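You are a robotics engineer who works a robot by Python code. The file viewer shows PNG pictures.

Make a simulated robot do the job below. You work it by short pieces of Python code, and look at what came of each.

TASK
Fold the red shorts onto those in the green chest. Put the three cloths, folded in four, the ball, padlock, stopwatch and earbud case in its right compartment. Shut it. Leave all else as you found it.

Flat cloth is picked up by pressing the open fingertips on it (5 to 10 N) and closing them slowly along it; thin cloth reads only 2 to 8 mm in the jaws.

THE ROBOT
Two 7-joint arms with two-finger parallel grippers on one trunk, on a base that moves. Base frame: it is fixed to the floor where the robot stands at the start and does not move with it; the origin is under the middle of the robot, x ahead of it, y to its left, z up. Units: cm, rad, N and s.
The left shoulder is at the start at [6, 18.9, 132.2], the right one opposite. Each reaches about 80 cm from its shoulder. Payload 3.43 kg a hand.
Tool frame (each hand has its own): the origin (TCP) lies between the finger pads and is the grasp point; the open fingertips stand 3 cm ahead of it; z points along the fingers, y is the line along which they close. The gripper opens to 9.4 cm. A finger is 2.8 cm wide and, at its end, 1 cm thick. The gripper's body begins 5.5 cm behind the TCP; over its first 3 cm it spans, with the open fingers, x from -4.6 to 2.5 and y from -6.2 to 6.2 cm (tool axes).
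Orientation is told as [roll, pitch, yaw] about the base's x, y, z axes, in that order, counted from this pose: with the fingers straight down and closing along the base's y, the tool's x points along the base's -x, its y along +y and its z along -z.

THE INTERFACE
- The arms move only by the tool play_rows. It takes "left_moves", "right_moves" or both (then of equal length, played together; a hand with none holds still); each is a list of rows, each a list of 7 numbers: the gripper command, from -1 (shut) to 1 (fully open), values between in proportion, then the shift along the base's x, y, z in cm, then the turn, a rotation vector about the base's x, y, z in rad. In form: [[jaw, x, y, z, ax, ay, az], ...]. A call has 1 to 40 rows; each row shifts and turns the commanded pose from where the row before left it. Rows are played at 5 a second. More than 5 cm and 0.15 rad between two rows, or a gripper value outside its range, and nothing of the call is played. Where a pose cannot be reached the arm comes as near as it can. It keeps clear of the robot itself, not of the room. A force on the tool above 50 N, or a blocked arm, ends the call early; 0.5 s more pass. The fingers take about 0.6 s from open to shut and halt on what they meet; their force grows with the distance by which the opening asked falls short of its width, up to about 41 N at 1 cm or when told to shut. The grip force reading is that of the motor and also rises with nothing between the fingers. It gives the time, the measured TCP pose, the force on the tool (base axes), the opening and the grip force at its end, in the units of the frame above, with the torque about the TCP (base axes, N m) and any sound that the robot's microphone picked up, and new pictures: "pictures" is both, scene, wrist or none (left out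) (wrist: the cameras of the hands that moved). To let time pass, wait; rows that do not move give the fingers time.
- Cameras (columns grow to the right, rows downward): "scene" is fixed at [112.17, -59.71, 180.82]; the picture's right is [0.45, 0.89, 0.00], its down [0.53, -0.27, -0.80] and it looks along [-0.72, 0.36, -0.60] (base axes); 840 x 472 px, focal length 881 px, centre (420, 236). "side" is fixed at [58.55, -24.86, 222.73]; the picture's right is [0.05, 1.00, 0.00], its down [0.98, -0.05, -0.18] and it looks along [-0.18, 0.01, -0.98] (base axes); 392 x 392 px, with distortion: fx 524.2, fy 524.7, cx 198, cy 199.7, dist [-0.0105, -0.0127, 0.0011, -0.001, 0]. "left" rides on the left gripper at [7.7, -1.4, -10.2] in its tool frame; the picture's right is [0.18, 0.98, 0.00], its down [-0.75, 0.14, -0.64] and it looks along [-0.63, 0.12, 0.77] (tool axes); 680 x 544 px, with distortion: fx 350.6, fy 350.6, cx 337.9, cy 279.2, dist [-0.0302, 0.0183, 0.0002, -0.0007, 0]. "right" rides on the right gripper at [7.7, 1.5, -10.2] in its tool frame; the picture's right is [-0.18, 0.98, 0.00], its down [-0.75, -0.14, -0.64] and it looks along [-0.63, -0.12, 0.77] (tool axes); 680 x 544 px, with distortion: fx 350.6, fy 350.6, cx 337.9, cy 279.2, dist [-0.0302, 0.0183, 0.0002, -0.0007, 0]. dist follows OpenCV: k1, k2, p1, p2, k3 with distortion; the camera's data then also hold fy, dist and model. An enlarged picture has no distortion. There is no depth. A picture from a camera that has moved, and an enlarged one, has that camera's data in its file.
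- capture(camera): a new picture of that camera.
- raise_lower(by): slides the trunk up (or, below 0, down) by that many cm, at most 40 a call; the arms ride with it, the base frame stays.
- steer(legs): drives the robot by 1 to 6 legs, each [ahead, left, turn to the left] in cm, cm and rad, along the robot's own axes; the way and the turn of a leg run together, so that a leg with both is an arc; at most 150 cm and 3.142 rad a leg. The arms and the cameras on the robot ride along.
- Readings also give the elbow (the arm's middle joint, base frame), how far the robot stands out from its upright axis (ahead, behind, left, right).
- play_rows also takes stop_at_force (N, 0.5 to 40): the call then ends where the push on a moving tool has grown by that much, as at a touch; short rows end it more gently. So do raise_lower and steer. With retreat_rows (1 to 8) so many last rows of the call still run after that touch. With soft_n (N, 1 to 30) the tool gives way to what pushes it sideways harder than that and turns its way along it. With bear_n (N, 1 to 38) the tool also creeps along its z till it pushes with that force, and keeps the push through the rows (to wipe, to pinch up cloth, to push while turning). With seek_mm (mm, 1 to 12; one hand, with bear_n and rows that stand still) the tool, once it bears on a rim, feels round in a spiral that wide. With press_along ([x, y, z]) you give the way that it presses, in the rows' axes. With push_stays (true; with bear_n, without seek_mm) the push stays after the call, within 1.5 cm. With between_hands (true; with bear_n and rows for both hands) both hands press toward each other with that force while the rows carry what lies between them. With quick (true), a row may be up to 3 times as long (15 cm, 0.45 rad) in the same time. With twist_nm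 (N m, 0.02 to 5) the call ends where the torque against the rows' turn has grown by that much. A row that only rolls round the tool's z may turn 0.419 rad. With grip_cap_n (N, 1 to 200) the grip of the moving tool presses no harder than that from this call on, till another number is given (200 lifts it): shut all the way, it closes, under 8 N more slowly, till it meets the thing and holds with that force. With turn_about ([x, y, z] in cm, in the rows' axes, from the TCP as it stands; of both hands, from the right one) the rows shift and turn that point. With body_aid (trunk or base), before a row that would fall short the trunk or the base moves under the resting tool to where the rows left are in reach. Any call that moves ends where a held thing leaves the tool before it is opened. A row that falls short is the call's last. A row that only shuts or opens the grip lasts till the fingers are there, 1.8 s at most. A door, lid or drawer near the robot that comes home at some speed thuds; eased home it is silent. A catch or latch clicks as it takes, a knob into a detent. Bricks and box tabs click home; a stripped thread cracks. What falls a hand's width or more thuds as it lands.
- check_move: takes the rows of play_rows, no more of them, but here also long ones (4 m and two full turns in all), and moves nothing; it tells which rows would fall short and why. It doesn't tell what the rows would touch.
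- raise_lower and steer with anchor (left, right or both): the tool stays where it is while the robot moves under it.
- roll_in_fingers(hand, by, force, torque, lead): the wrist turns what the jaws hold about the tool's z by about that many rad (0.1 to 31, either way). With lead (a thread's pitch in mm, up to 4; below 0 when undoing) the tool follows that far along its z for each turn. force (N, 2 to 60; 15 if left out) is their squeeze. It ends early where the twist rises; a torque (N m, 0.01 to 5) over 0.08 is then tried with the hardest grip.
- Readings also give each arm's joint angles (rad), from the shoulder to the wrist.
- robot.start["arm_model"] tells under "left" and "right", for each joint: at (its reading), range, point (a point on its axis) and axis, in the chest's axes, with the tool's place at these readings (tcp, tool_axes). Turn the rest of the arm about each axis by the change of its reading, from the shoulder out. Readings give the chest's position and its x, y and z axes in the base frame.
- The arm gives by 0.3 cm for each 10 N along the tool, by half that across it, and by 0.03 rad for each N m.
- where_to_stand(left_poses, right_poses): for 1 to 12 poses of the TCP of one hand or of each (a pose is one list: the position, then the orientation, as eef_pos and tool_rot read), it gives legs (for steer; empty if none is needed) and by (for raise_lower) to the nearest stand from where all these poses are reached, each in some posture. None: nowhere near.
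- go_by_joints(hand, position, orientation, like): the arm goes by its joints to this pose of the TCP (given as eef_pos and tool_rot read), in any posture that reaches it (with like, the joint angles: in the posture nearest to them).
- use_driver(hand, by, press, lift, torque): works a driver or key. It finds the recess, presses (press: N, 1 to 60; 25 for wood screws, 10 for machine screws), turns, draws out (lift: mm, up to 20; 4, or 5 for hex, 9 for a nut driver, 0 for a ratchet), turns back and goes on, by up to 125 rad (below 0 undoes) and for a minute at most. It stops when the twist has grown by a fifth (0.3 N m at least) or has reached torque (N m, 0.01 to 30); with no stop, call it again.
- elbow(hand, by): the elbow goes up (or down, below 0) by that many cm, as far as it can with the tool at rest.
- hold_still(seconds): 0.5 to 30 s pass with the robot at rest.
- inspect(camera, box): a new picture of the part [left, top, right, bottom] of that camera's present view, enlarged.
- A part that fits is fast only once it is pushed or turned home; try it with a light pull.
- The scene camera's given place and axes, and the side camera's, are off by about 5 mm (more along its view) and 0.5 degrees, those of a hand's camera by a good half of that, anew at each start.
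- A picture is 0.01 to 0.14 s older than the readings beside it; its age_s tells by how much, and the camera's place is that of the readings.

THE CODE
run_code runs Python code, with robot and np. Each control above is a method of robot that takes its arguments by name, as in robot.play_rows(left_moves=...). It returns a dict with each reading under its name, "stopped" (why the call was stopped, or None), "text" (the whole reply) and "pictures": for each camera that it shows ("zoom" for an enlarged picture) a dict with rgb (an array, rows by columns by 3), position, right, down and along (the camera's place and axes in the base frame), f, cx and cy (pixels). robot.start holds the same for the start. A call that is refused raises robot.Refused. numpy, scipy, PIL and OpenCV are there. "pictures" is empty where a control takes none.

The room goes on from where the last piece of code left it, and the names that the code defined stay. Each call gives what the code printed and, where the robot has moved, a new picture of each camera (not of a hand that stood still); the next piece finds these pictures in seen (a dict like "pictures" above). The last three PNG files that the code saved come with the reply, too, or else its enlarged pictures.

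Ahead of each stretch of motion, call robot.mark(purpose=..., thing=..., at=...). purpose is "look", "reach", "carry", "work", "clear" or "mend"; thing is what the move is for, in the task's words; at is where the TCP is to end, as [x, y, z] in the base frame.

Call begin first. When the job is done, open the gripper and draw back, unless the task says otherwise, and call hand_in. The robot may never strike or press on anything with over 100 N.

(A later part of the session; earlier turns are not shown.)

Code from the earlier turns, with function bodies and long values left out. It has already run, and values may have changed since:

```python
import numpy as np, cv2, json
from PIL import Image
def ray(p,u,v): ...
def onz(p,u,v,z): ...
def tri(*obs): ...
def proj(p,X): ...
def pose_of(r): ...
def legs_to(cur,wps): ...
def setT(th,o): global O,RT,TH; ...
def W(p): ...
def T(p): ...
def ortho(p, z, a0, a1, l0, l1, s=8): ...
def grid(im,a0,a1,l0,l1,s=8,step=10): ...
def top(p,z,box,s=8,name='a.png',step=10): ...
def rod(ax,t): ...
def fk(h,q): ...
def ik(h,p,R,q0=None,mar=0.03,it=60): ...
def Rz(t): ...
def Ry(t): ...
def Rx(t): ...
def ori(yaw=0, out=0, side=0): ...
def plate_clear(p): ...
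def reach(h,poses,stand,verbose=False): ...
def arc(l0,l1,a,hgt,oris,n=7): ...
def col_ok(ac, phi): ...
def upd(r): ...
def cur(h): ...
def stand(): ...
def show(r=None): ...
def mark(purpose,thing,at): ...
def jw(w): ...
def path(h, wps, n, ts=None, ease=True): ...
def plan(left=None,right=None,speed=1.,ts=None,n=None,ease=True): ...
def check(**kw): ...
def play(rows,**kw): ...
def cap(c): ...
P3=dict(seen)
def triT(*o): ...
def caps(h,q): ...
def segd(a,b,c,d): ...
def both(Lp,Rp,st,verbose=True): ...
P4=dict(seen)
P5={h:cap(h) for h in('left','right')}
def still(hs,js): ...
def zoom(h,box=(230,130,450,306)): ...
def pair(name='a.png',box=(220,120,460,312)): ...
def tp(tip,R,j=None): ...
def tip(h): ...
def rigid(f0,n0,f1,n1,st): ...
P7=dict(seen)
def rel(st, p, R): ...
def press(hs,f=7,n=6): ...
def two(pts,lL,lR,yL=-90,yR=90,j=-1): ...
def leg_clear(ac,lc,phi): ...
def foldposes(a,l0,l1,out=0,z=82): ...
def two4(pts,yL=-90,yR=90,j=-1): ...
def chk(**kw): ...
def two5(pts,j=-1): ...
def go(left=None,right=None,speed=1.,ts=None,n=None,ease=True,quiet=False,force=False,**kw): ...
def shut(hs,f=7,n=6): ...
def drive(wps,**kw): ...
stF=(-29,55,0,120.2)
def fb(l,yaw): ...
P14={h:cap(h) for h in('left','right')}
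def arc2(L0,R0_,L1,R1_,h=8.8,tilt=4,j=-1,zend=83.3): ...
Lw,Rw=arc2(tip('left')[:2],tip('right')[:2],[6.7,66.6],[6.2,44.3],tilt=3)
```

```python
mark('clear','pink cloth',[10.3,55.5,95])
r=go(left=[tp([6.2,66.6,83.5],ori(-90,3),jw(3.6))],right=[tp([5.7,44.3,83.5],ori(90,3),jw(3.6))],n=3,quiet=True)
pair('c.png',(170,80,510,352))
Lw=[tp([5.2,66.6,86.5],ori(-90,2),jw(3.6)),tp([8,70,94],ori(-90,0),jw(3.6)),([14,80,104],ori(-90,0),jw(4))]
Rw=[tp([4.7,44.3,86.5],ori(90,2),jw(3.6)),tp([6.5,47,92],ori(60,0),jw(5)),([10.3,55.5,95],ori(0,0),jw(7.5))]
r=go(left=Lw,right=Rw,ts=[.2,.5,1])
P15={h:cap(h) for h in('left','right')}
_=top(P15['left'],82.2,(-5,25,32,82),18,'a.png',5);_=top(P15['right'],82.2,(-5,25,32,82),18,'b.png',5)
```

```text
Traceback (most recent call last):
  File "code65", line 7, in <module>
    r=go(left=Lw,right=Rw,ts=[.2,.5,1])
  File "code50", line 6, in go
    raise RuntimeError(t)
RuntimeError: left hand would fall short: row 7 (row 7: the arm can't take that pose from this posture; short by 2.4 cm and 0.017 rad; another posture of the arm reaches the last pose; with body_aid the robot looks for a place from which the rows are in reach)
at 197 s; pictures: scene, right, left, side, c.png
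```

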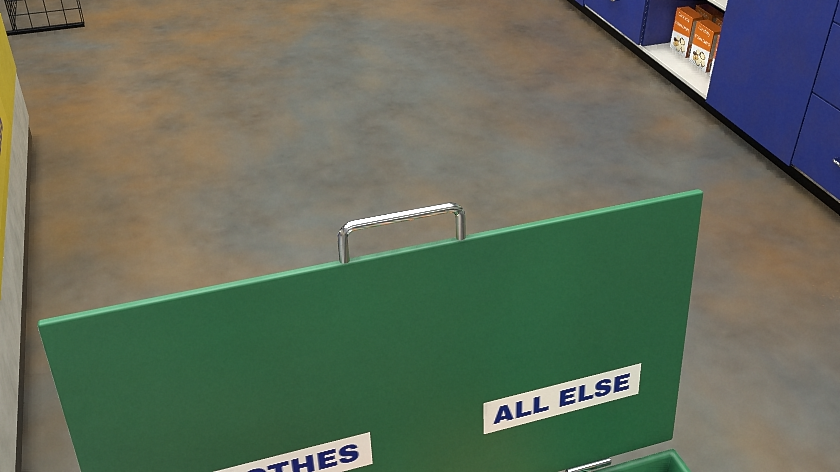

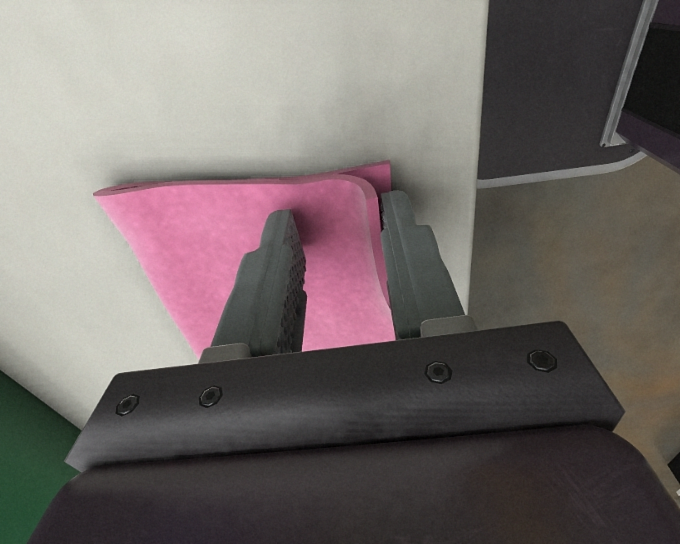

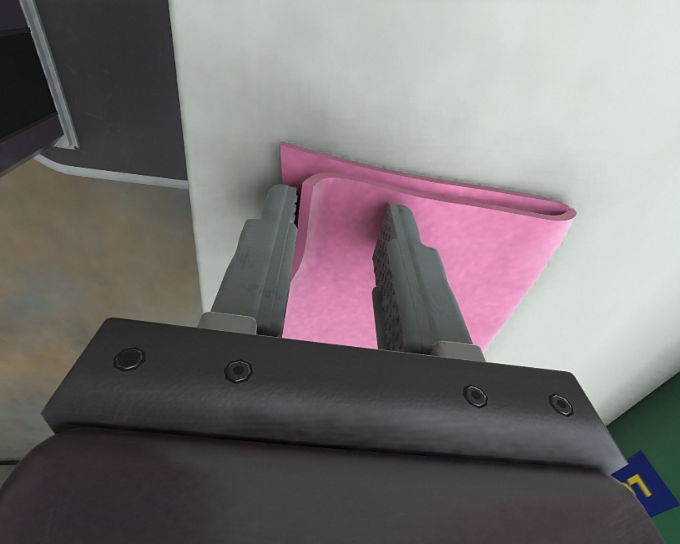

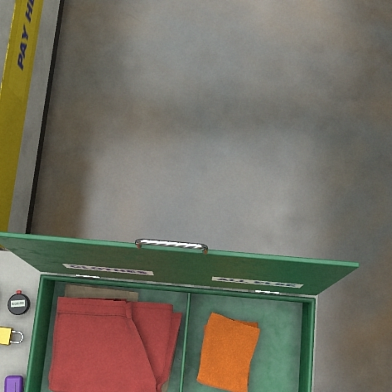

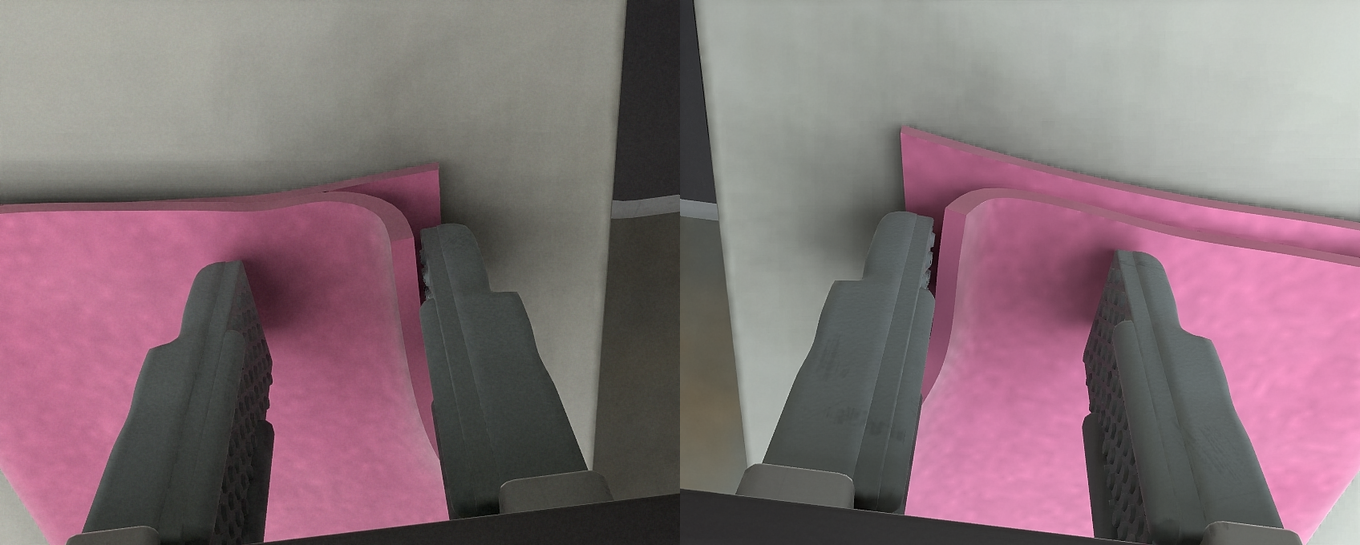

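```python
ok=None
for s,dl,o in((0,0,0),(-2,0,0),(2,0,0),(0,-2,-4),(-4,2,0),(4,2,0),(-8,3,0),(8,3,0)):
    Lw=[tp([5.2,66.6,86.5],ori(-90,2,s*.3),jw(3.6)),tp([8,66.6+dl,94],ori(-90,o,s),jw(3.6)),([16,78,104],ori(-90,0),jw(4))]
    t=chk(left=Lw,right=Rw,ts=[.2,.5,1]);print(s,dl,o,t[:110])
    if 'every row' in t: ok=Lw;break
if ok:
    r=go(left=ok,right=Rw,ts=[.2,.5,1])
    P15={h:cap(h) for h in('left','right')}
    _=top(P15['left'],82.2,(-5,25,32,82),18,'a.png',5);_=top(P15['right'],82.2,(-5,25,32,82),18,'b.png',5)
```

```text
0 0 0 every row is in reach
t 201.6 stopped None stand [-29.07  55.52  -0.21 120.68]
  left [ 16.01  77.98 103.9 ] dir [ 0. -0. -1.] y [1.   0.01 0.  ] w 3.93 grip 0.1 F [-0.03 -0.51 -0.3 ] q [ 0.1   0.66 -0.11  1.99  0.    0.59 -1.67]
  right [10.25 55.55 94.95] dir [ 0. -0. -1.] y [-0.  1. -0.] w 7.41 grip 0.1 F [-0.28 -0.14  0.3 ] q [-0.52  0.61  0.41  1.71 -0.    0.41  0.52]
  > left joints allow a turn about the tool's z of: [1.222, -4.538]
  > right joints allow a turn about the tool's z of: [2.443, -3.491]
  > stops so far: 1
at 202 s; pictures: scene, right, left, side, a.png, b.png
```

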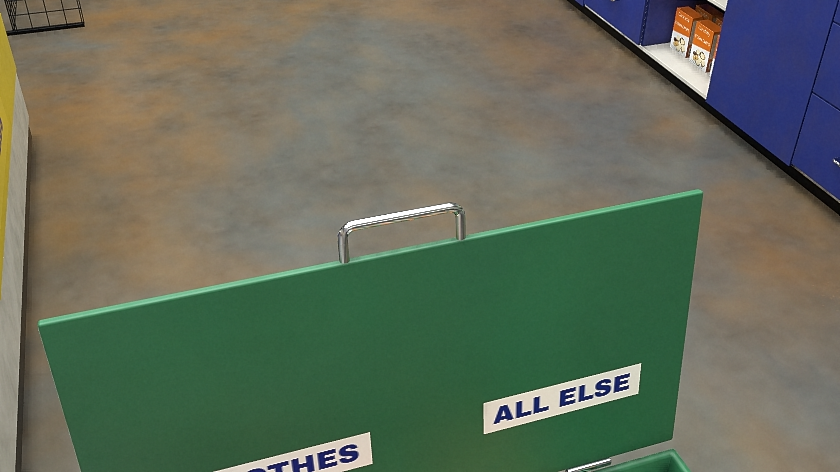

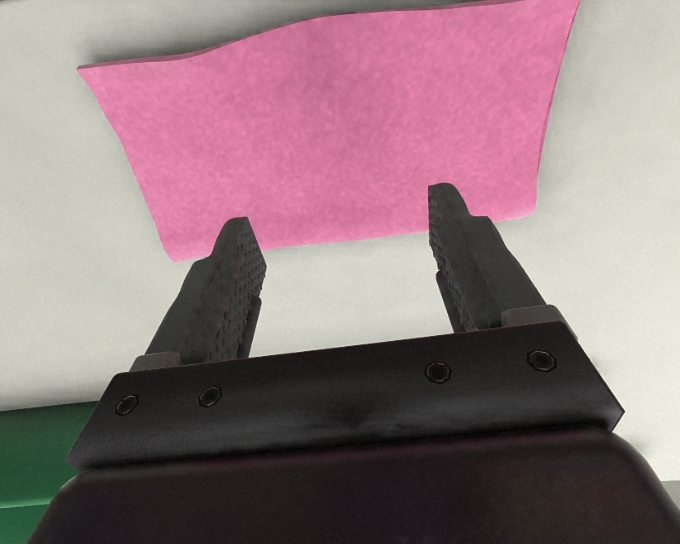

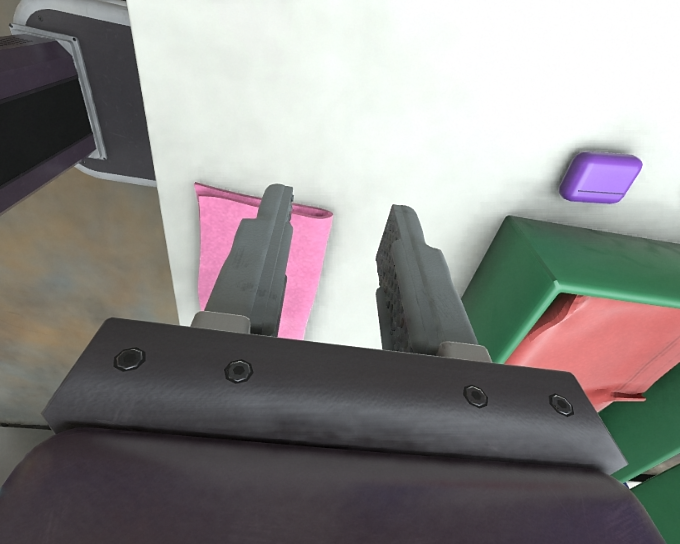

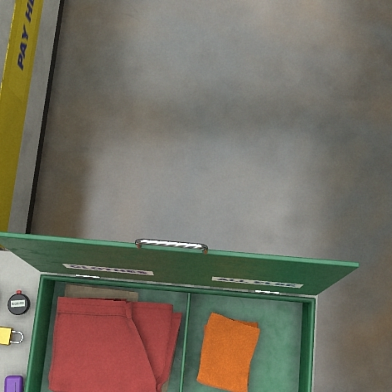

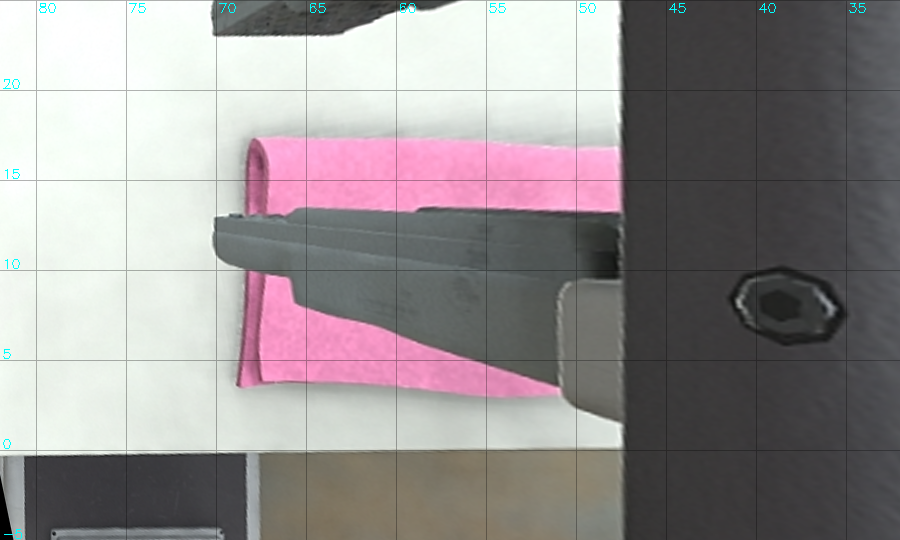

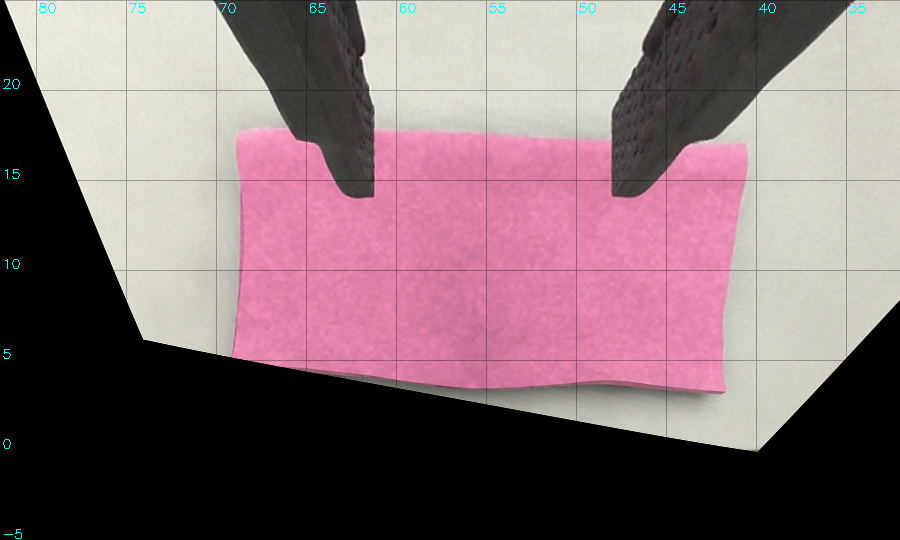

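```python
mark('reach','pink cloth',[10.2,55.2,85.3])
r=go(right=[([10.2,55.2,86.1],ori(0),jw(7.5))],speed=.8,quiet=True)
r=press(['right'],7,5)
mark('work','pink cloth',[10.2,55.2,85.3])
r=shut(['right'],7,7)
```

```text
t 204.1 stopped None stand [-29.07  55.51  -0.21 120.69]
  left [ 15.99  77.97 103.9 ] dir [ 0. -0. -1.] y [1.   0.01 0.  ] w 3.93 grip 0.0 F [-0.24 -0.44 -0.3 ] q [ 0.1   0.66 -0.11  1.99  0.01  0.59 -1.67]
  right [10.26 55.17 85.49] dir [ 0. -0. -1.] y [-0.  1. -0.] w 7.41 grip 0.1 F [ 0.28 -0.57  5.6 ] q [-0.51  0.85  0.48  1.56 -0.01  0.25  0.52]
  > right joints allow a turn about the tool's z of: [2.443, -3.491]
  > stops so far: 1
t 207.8 stopped None stand [-29.07  55.51  -0.21 120.69]
  left [ 15.97  77.97 103.92] dir [ 0. -0. -1.] y [1.   0.01 0.  ] w 3.93 grip 0.1 F [-0.24 -0.44 -0.3 ] q [ 0.1   0.66 -0.11  1.99  0.01  0.59 -1.67]
  right [10.32 55.22 85.46] dir [ 0.  0. -1.] y [-0.  1.  0.] w 1.11 grip 40.7 F [-0.72 -0.61 10.1 ] q [-0.51  0.86  0.48  1.55 -0.    0.25  0.51]
  > right joints allow a turn about the tool's z of: [2.443, -3.491]
  > stops so far: 1
at 208 s; pictures: scene, right, side
```

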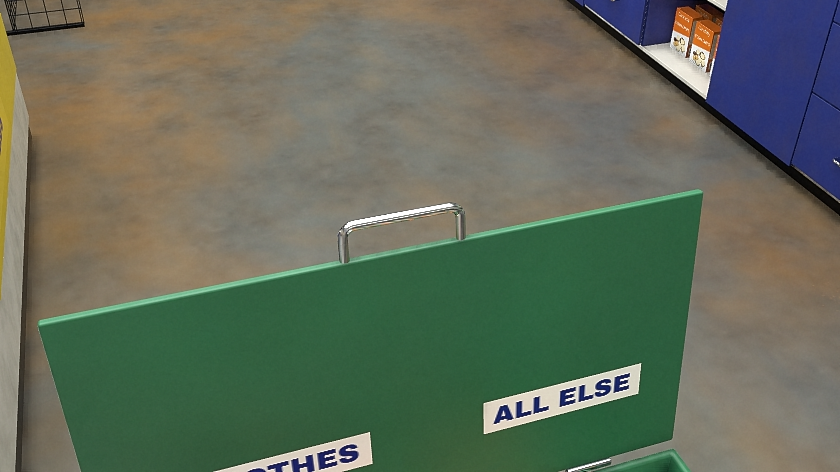

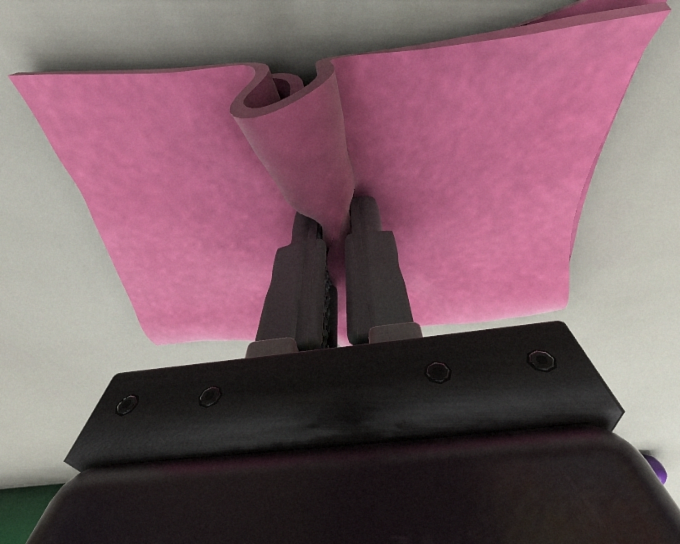

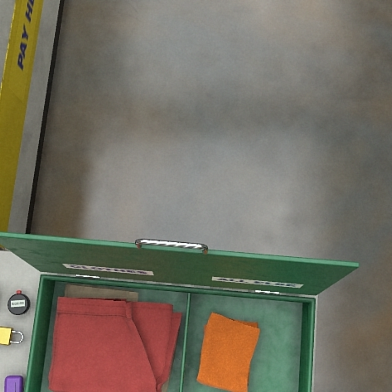

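```python
mark('carry','pink cloth',[63,24.2,101])
r=go(right=[([10.3,55.2,98],ori(0),-1),([13,51,106],ori(45,2),-1),([16,44.5,109.5],ori(90,6),-1)],speed=.9,quiet=True)
r=drive([(-6,36.5,0)])
Rw=[tp([54,24.6,105],ori(90,18),-1),tp([64.5,24.2,98.5],ori(90,30),-1)]
r=go(right=Rw,speed=.8)
zs=robot.inspect(camera='side',box=[160,260,330,392])
```

```text
t 214.8 stopped None stand [ -5.73  36.79   0.2  120.65]
  left [ 39.44  59.48 103.89] dir [ 0. -0. -1.] y [1.   0.01 0.  ] w 3.93 grip 0.0 F [-0.28 -0.14 -0.3 ] q [ 0.1   0.66 -0.11  1.99  0.01  0.59 -1.67]
  right [ 39.48  25.94 109.13] dir [ 0.1  0.  -1. ] y [-1.   0.  -0.1] w 0.96 grip 37.4 F [-0.04 -0.41 -0.6 ] q [-0.21  0.31  0.29  1.78 -0.03  0.66 -1.33]
  > stops so far: 1
t 217.3 stopped None stand [ -5.74  36.79   0.2  120.65]
  left [ 39.34  59.57 103.9 ] dir [ 0. -0. -1.] y [1.   0.01 0.  ] w 3.93 grip 0.0 F [-0.28 -0.14 -0.3 ] q [ 0.1   0.66 -0.11  2.    0.01  0.59 -1.67]
  right [ 62.85  24.25 101.15] dir [ 0.5   0.   -0.87] y [-0.87 -0.01 -0.5 ] w 0.93 grip 36.9 F [-0.37 -0.25  0.4 ] q [-0.12  0.96  0.2   1.07 -0.16  0.39 -1.32]
  > right joints allow a turn about the tool's z of: [4.363, -1.571]
  > stops so far: 1
at 217 s; pictures: scene, right, left, side, 230_zoom.png
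```

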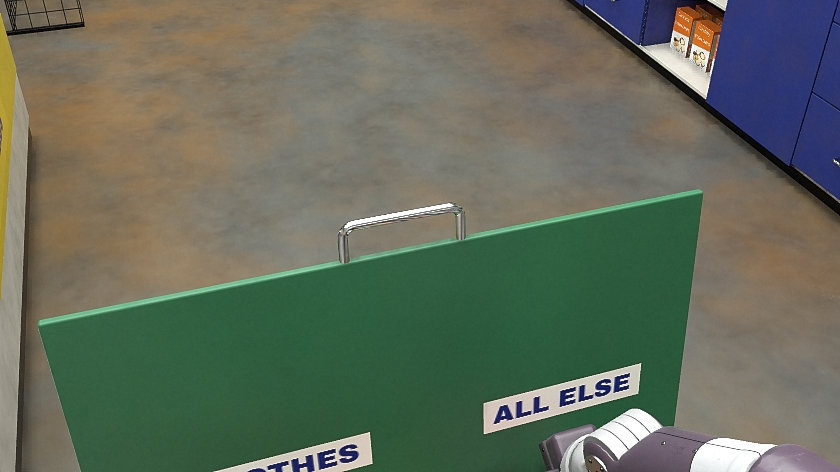

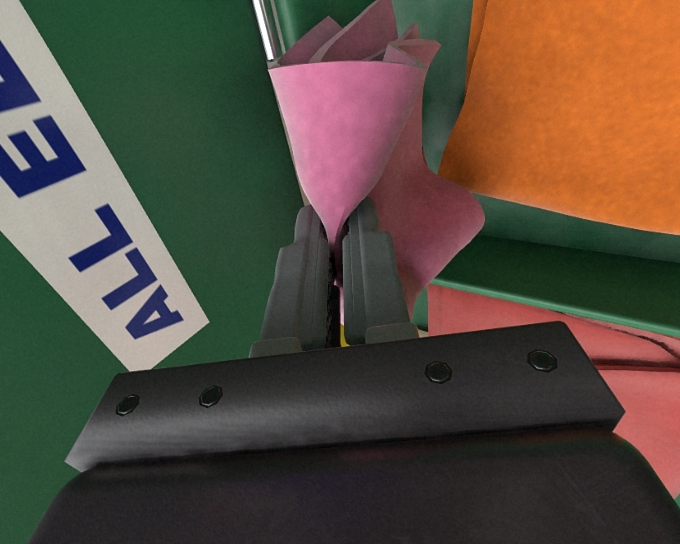

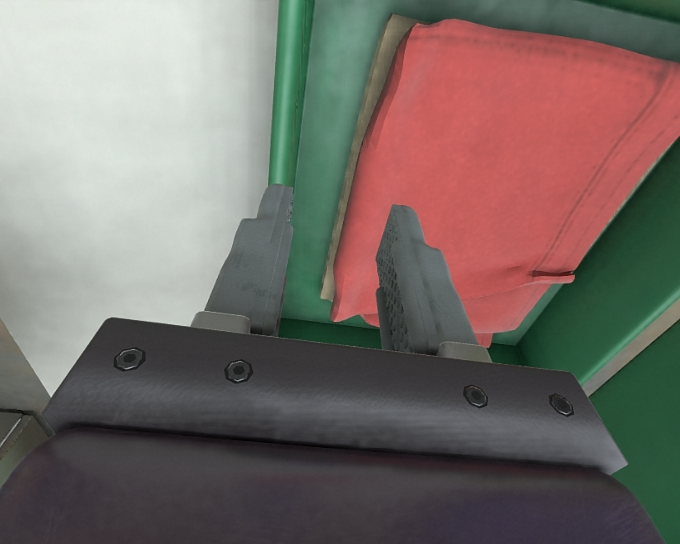

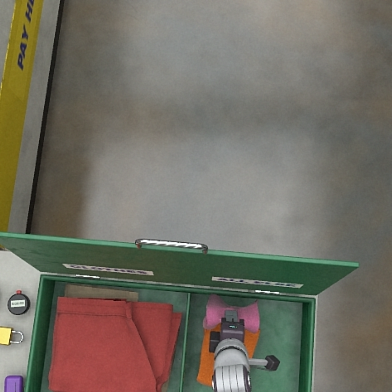

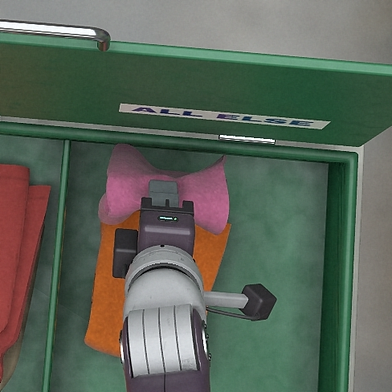

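```python
Rw=[tp([a,24.2,z],ori(90,t),-1) for a,z,t in((65.7,95.5,32),(65,93.4,33),(61,92.8,33),(56.5,91,30),(52.5,88.4,26),(49.7,86.6,22))]
mark('carry','pink cloth',Rw[-1][0])
r=go(right=Rw,n=17)
zs=robot.inspect(camera='side',box=[160,260,330,392])
```

```text
t 221.7 stopped None stand [ -5.74  36.79   0.2  120.65]
  left [ 39.34  59.56 103.89] dir [ 0. -0. -1.] y [1.   0.01 0.  ] w 3.93 grip 0.0 F [-0.28 -0.14 -0.5 ] q [ 0.1   0.66 -0.11  1.99  0.01  0.59 -1.67]
  right [48.7  24.26 89.36] dir [ 0.38 -0.   -0.93] y [-0.93  0.01 -0.38] w 0.93 grip 35.7 F [ 0.9  -0.68  1.4 ] q [-0.15  0.66  0.83  1.2  -0.69  0.09 -0.74]
  > right joints allow a turn about the tool's z of: [4.189, -4.014]
  > stops so far: 1
at 222 s; pictures: scene, right, side, 234_zoom.png
```

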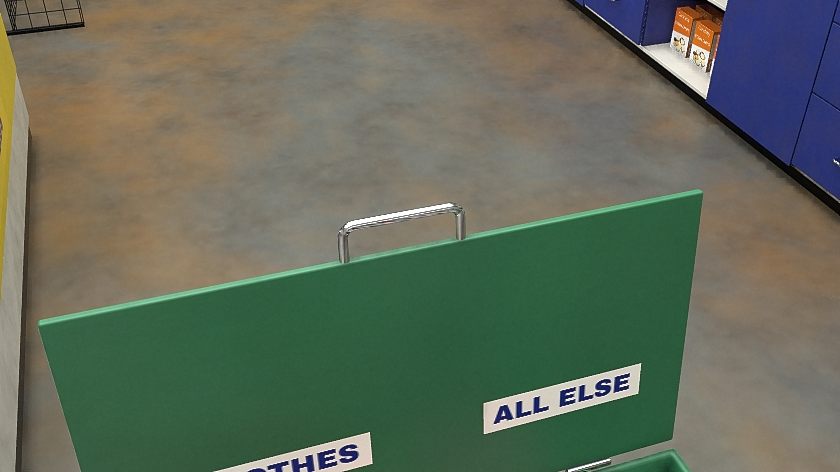

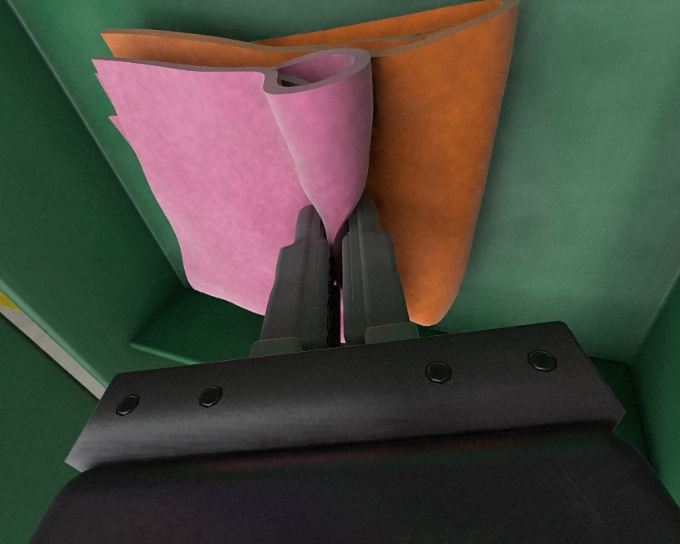

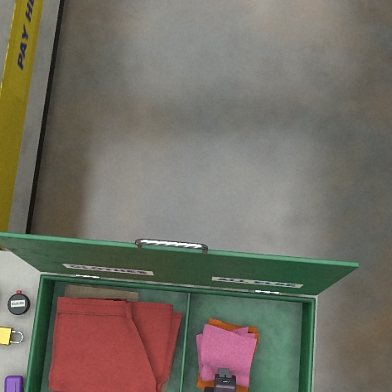

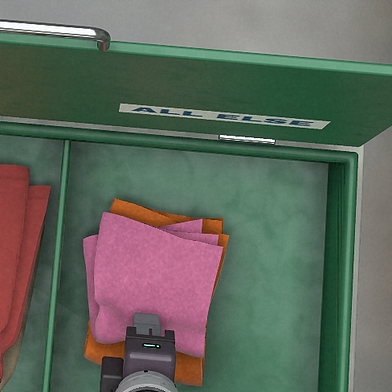

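```python
mark('clear','pink cloth',[44,22,104])
r=go(right=[tp([49.4,24.2,87.2],ori(90,21),jw(3.8))],n=3,quiet=True)
r=go(right=[tp([46.6,24.2,88.3],ori(90,14),jw(3.8)),tp([45,24,93],ori(90,8),jw(3.8)),tp([43,22,102],ori(90,0),jw(4))],n=9)
z1=zoom('right',(80,40,380,280));Image.fromarray(z1['rgb']).save('a.png')
zs=robot.inspect(camera='side',box=[185,300,277,392])['pictures']['zoom']
_=top(zs,85.5,(40,70,10,38),26,'b.png',5)
```

```text
t 225.6 stopped None stand [ -5.74  36.79   0.2  120.64]
  left [ 39.34  59.56 103.89] dir [ 0. -0. -1.] y [1.   0.01 0.  ] w 3.93 grip 0.1 F [-0.28 -0.14 -0.5 ] q [ 0.1   0.66 -0.11  1.99  0.01  0.59 -1.67]
  right [ 42.94  21.99 104.98] dir [ 0. -0. -1.] y [-1. -0.  0.] w 3.84 grip 0.0 F [-0.32  0.16  0.3 ] q [-0.1   0.6   0.12  1.69 -0.01  0.73 -1.47]
  > right joints allow a turn about the tool's z of: [4.363, -1.396]
  > stops so far: 1
at 226 s; pictures: scene, right, side, a.png, b.png
```

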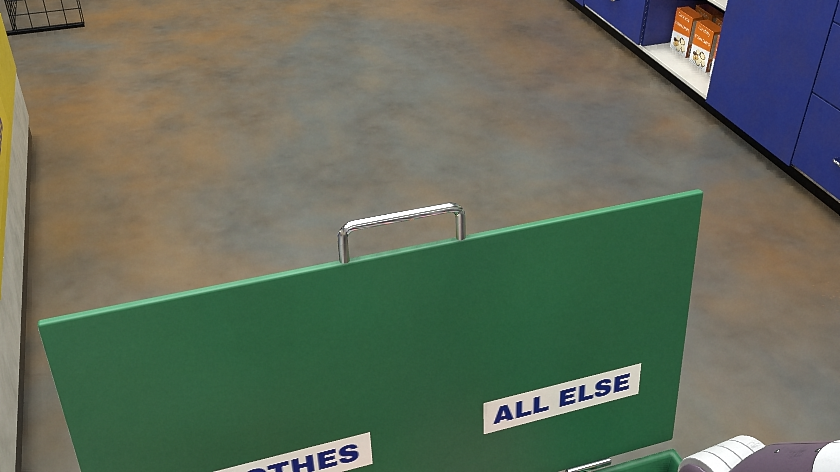

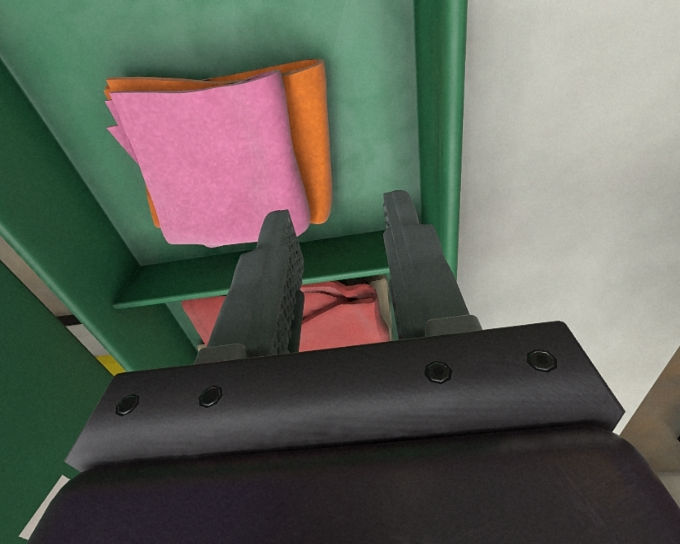

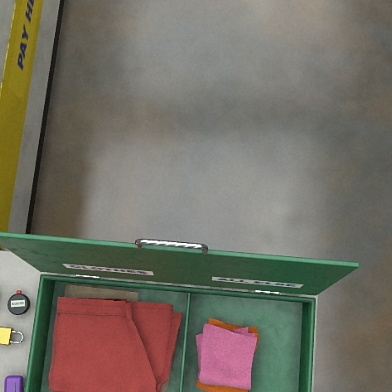

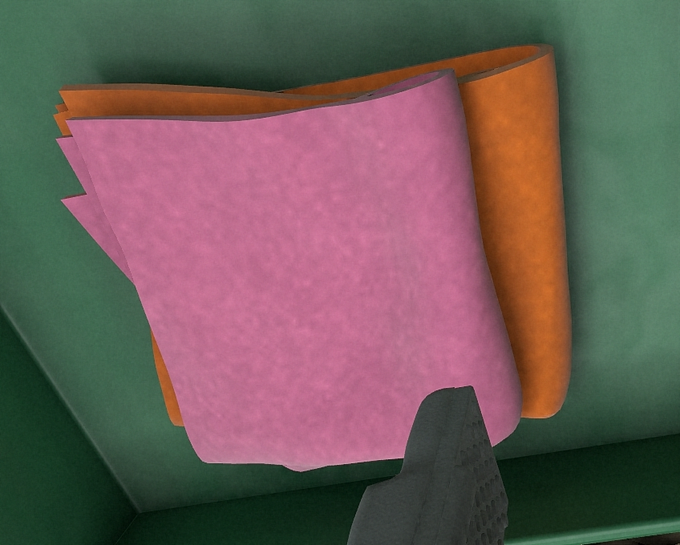

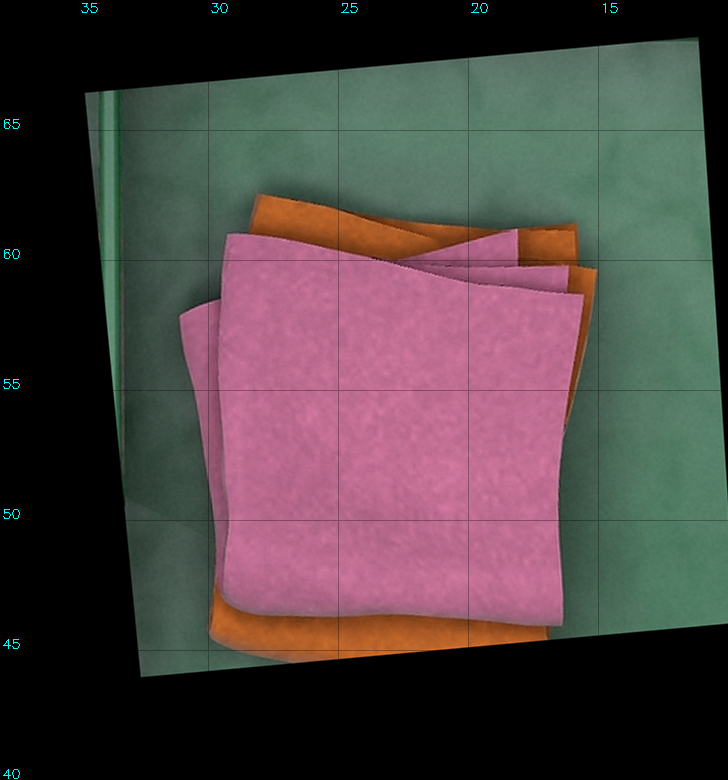

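```python
mark('reach','blue cloth',[32,157,104])
r=drive([(-13,134,0)])
P16={h:cap(h) for h in('left','right')}
_=top(P16['left'],83,(20,60,125,170),20,'a.png',5);_=top(P16['right'],83,(20,60,125,170),20,'b.png',5)
_=top(P4['left'],83,(20,60,125,170),20,'c.png',5)
```

```text
t 230.9 stopped None stand [-12.45 135.04  -1.18 120.67]
  left [ 33.06 156.84 103.95] dir [ 0. -0. -1.] y [ 1.   -0.01  0.  ] w 3.93 grip 0.0 F [-0.18 -0.13 -0.4 ] q [ 0.1   0.66 -0.11  1.99  0.01  0.59 -1.67]
  right [ 36.03 119.26 105.02] dir [-0. -0. -1.] y [-1.    0.01  0.  ] w 3.84 grip 0.1 F [-0.23  0.17  0.2 ] q [-0.1   0.6   0.12  1.69 -0.01  0.73 -1.47]
  > stops so far: 1
at 231 s; pictures: scene, right, left, side, a.png, b.png, c.png
```

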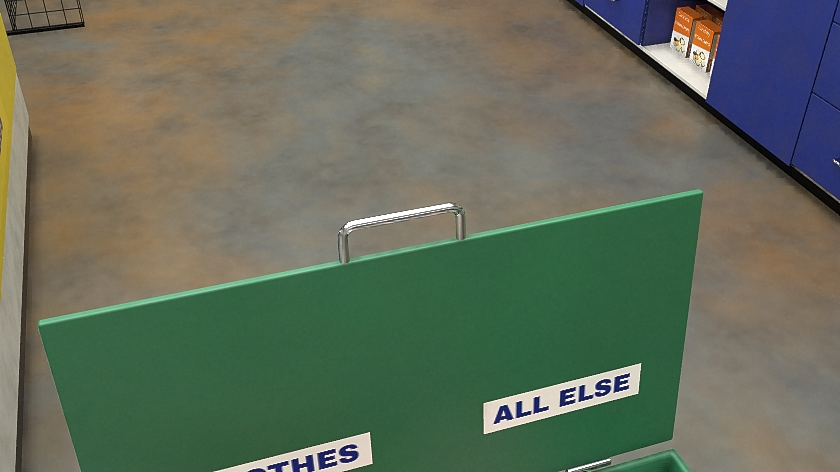

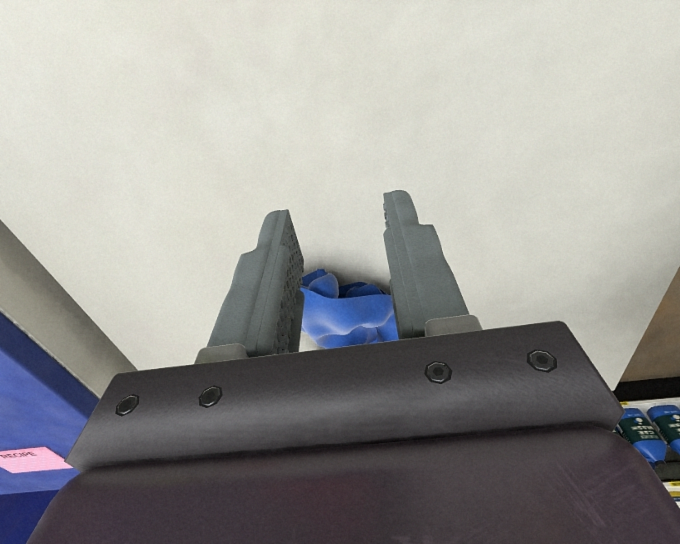

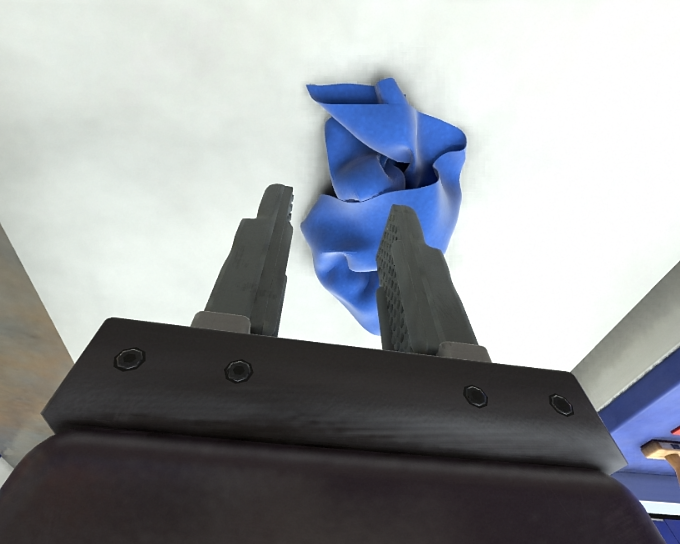

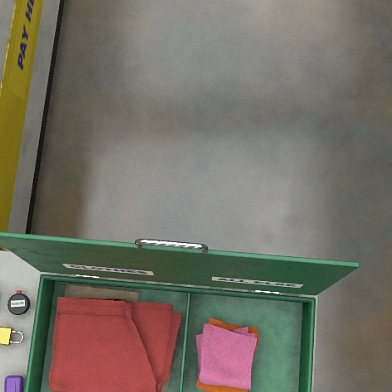

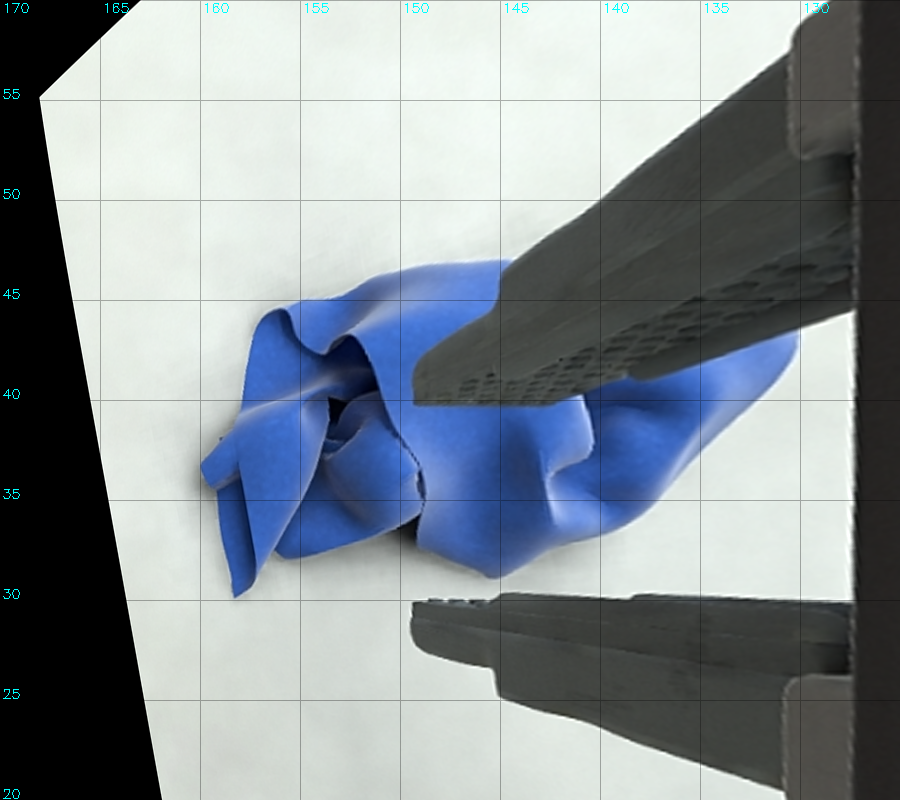

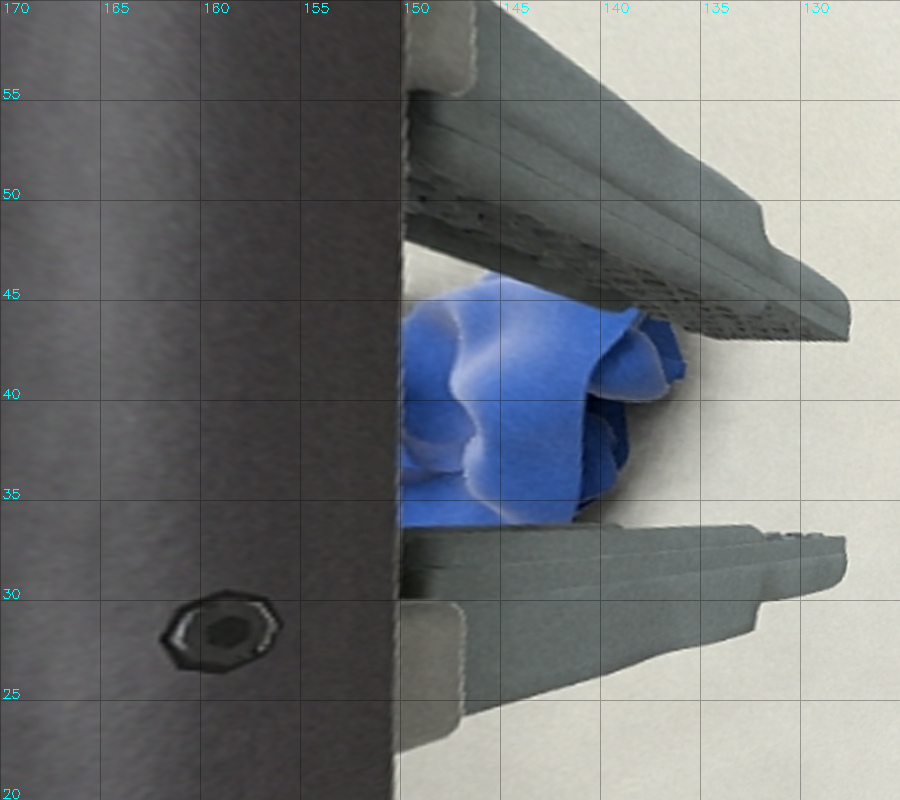

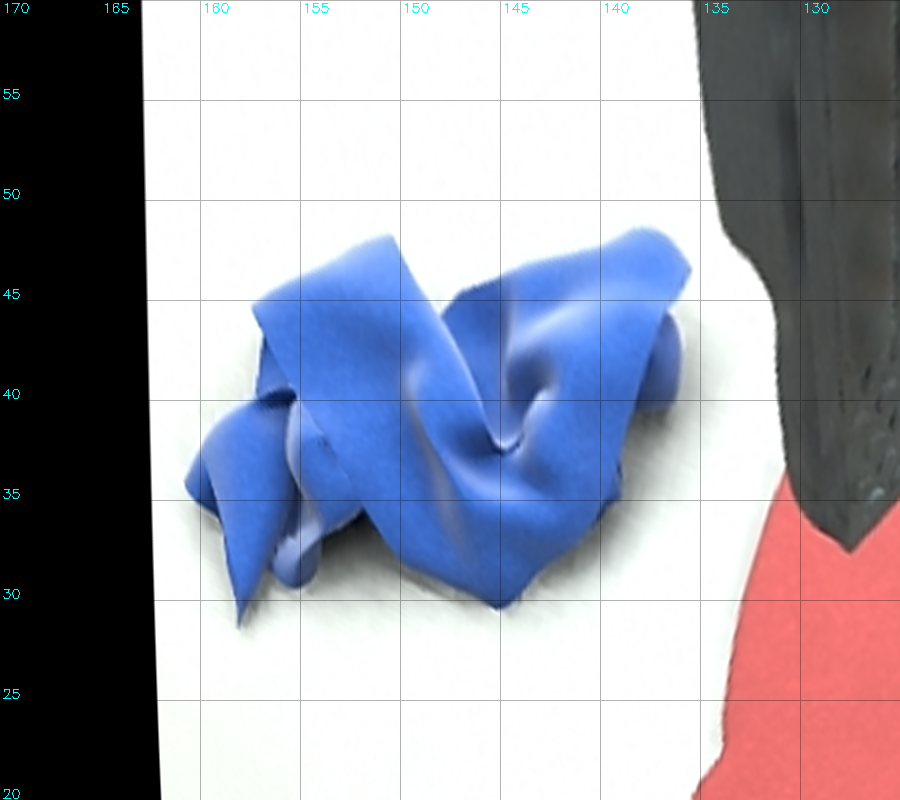

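```python
zl=zoom('left',(280,60,490,228));Image.fromarray(zl['rgb']).resize((1020,818),Image.LANCZOS).save('a.png')
zr=zoom('right',(285,255,405,351));Image.fromarray(zr['rgb']).resize((1020,818),Image.LANCZOS).save('b.png')
Image.fromarray(np.hstack([np.array(Image.fromarray(P7['right']['rgb'][:0+1,:1]).resize((1,800))),np.array(Image.fromarray(P5['left']['rgb'][0:200,540:680]).resize((560,800),Image.LANCZOS)),np.array(Image.fromarray(P3['left']['rgb'][95:275,520:680]).resize((711,800),Image.LANCZOS))])).save('c.png')
```

```text
at 231 s; pictures: a.png, b.png, c.png
```

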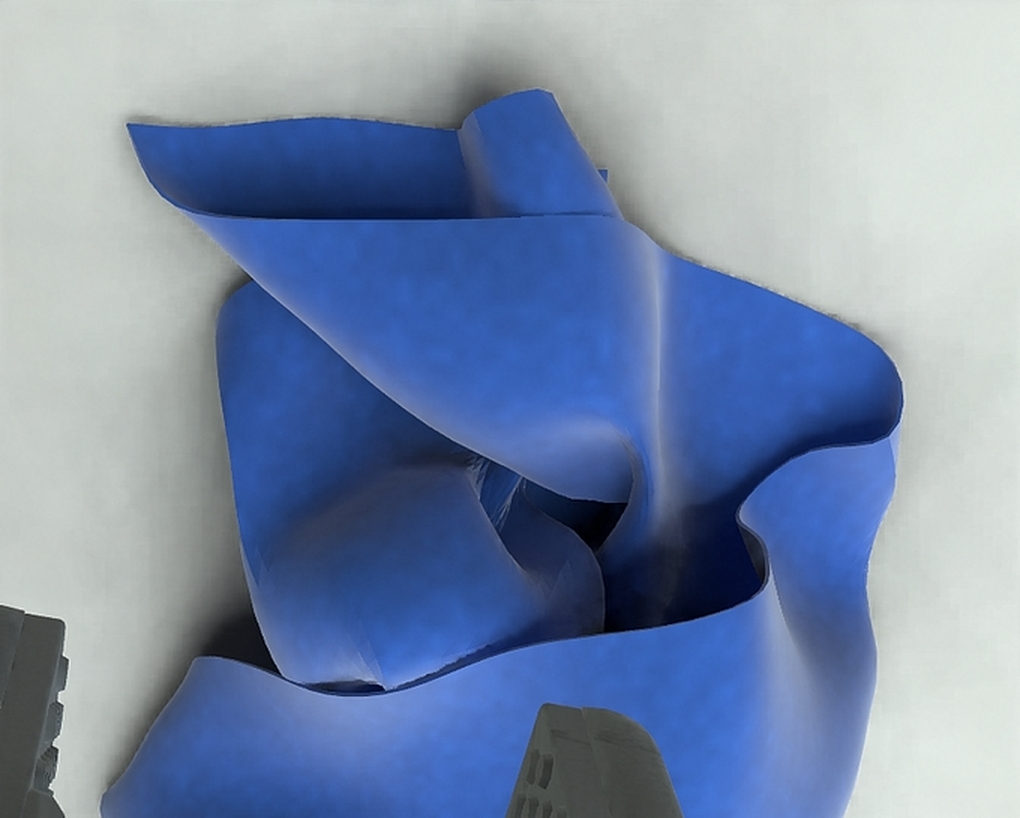

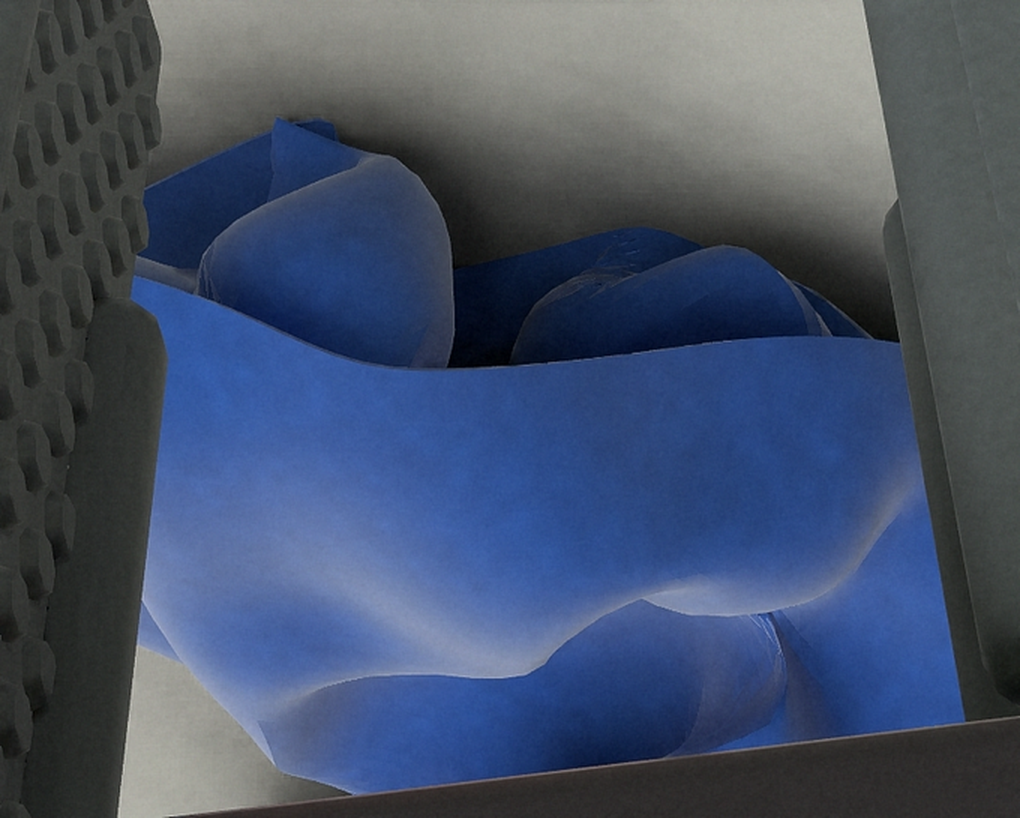

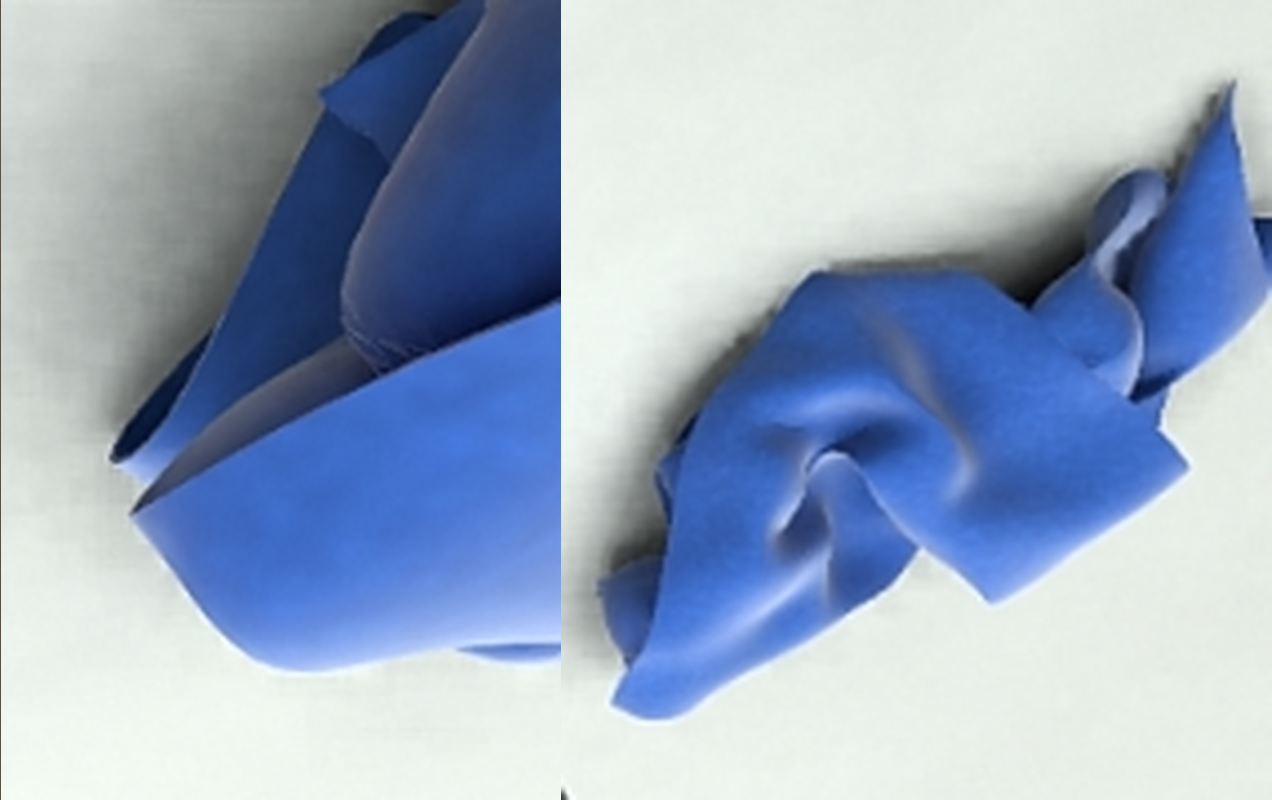

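```python
zl2=zoom('left',(270,175,400,279));Image.fromarray(zl2['rgb']).resize((1020,818),Image.LANCZOS).save('a.png')
zl3=zoom('left',(270,240,400,344));Image.fromarray(zl3['rgb']).resize((1020,818),Image.LANCZOS).save('b.png')
Image.fromarray(np.hstack([np.array(Image.fromarray(P4['left']['rgb'][90:270,500:680]).resize((800,800),Image.LANCZOS)),np.array(Image.fromarray(P3['left']['rgb'][95:275,500:680]).resize((800,800),Image.LANCZOS))])).save('c.png')
print('A',triT((P16['left'],306,85.5),(P4['left'],645,101)),triT((P16['left'],306,85.5),(P3['left'],671,113.5)))
print('B',triT((P16['left'],301,225),(P4['left'],553,152.5)),triT((P16['left'],301,225),(P3['left'],577,156.5)))
```

```text
A (array([ 29.68, 158.35,  81.9 ]), [0.55, 0.55]) (array([ 29.69, 158.34,  82.08]), [0.52, 0.52])
B (array([ 30.72, 145.11,  82.04]), [0.55, 0.55]) (array([ 30.7 , 145.17,  82.16]), [0.55, 0.55])
at 231 s; pictures: a.png, b.png, c.png
```

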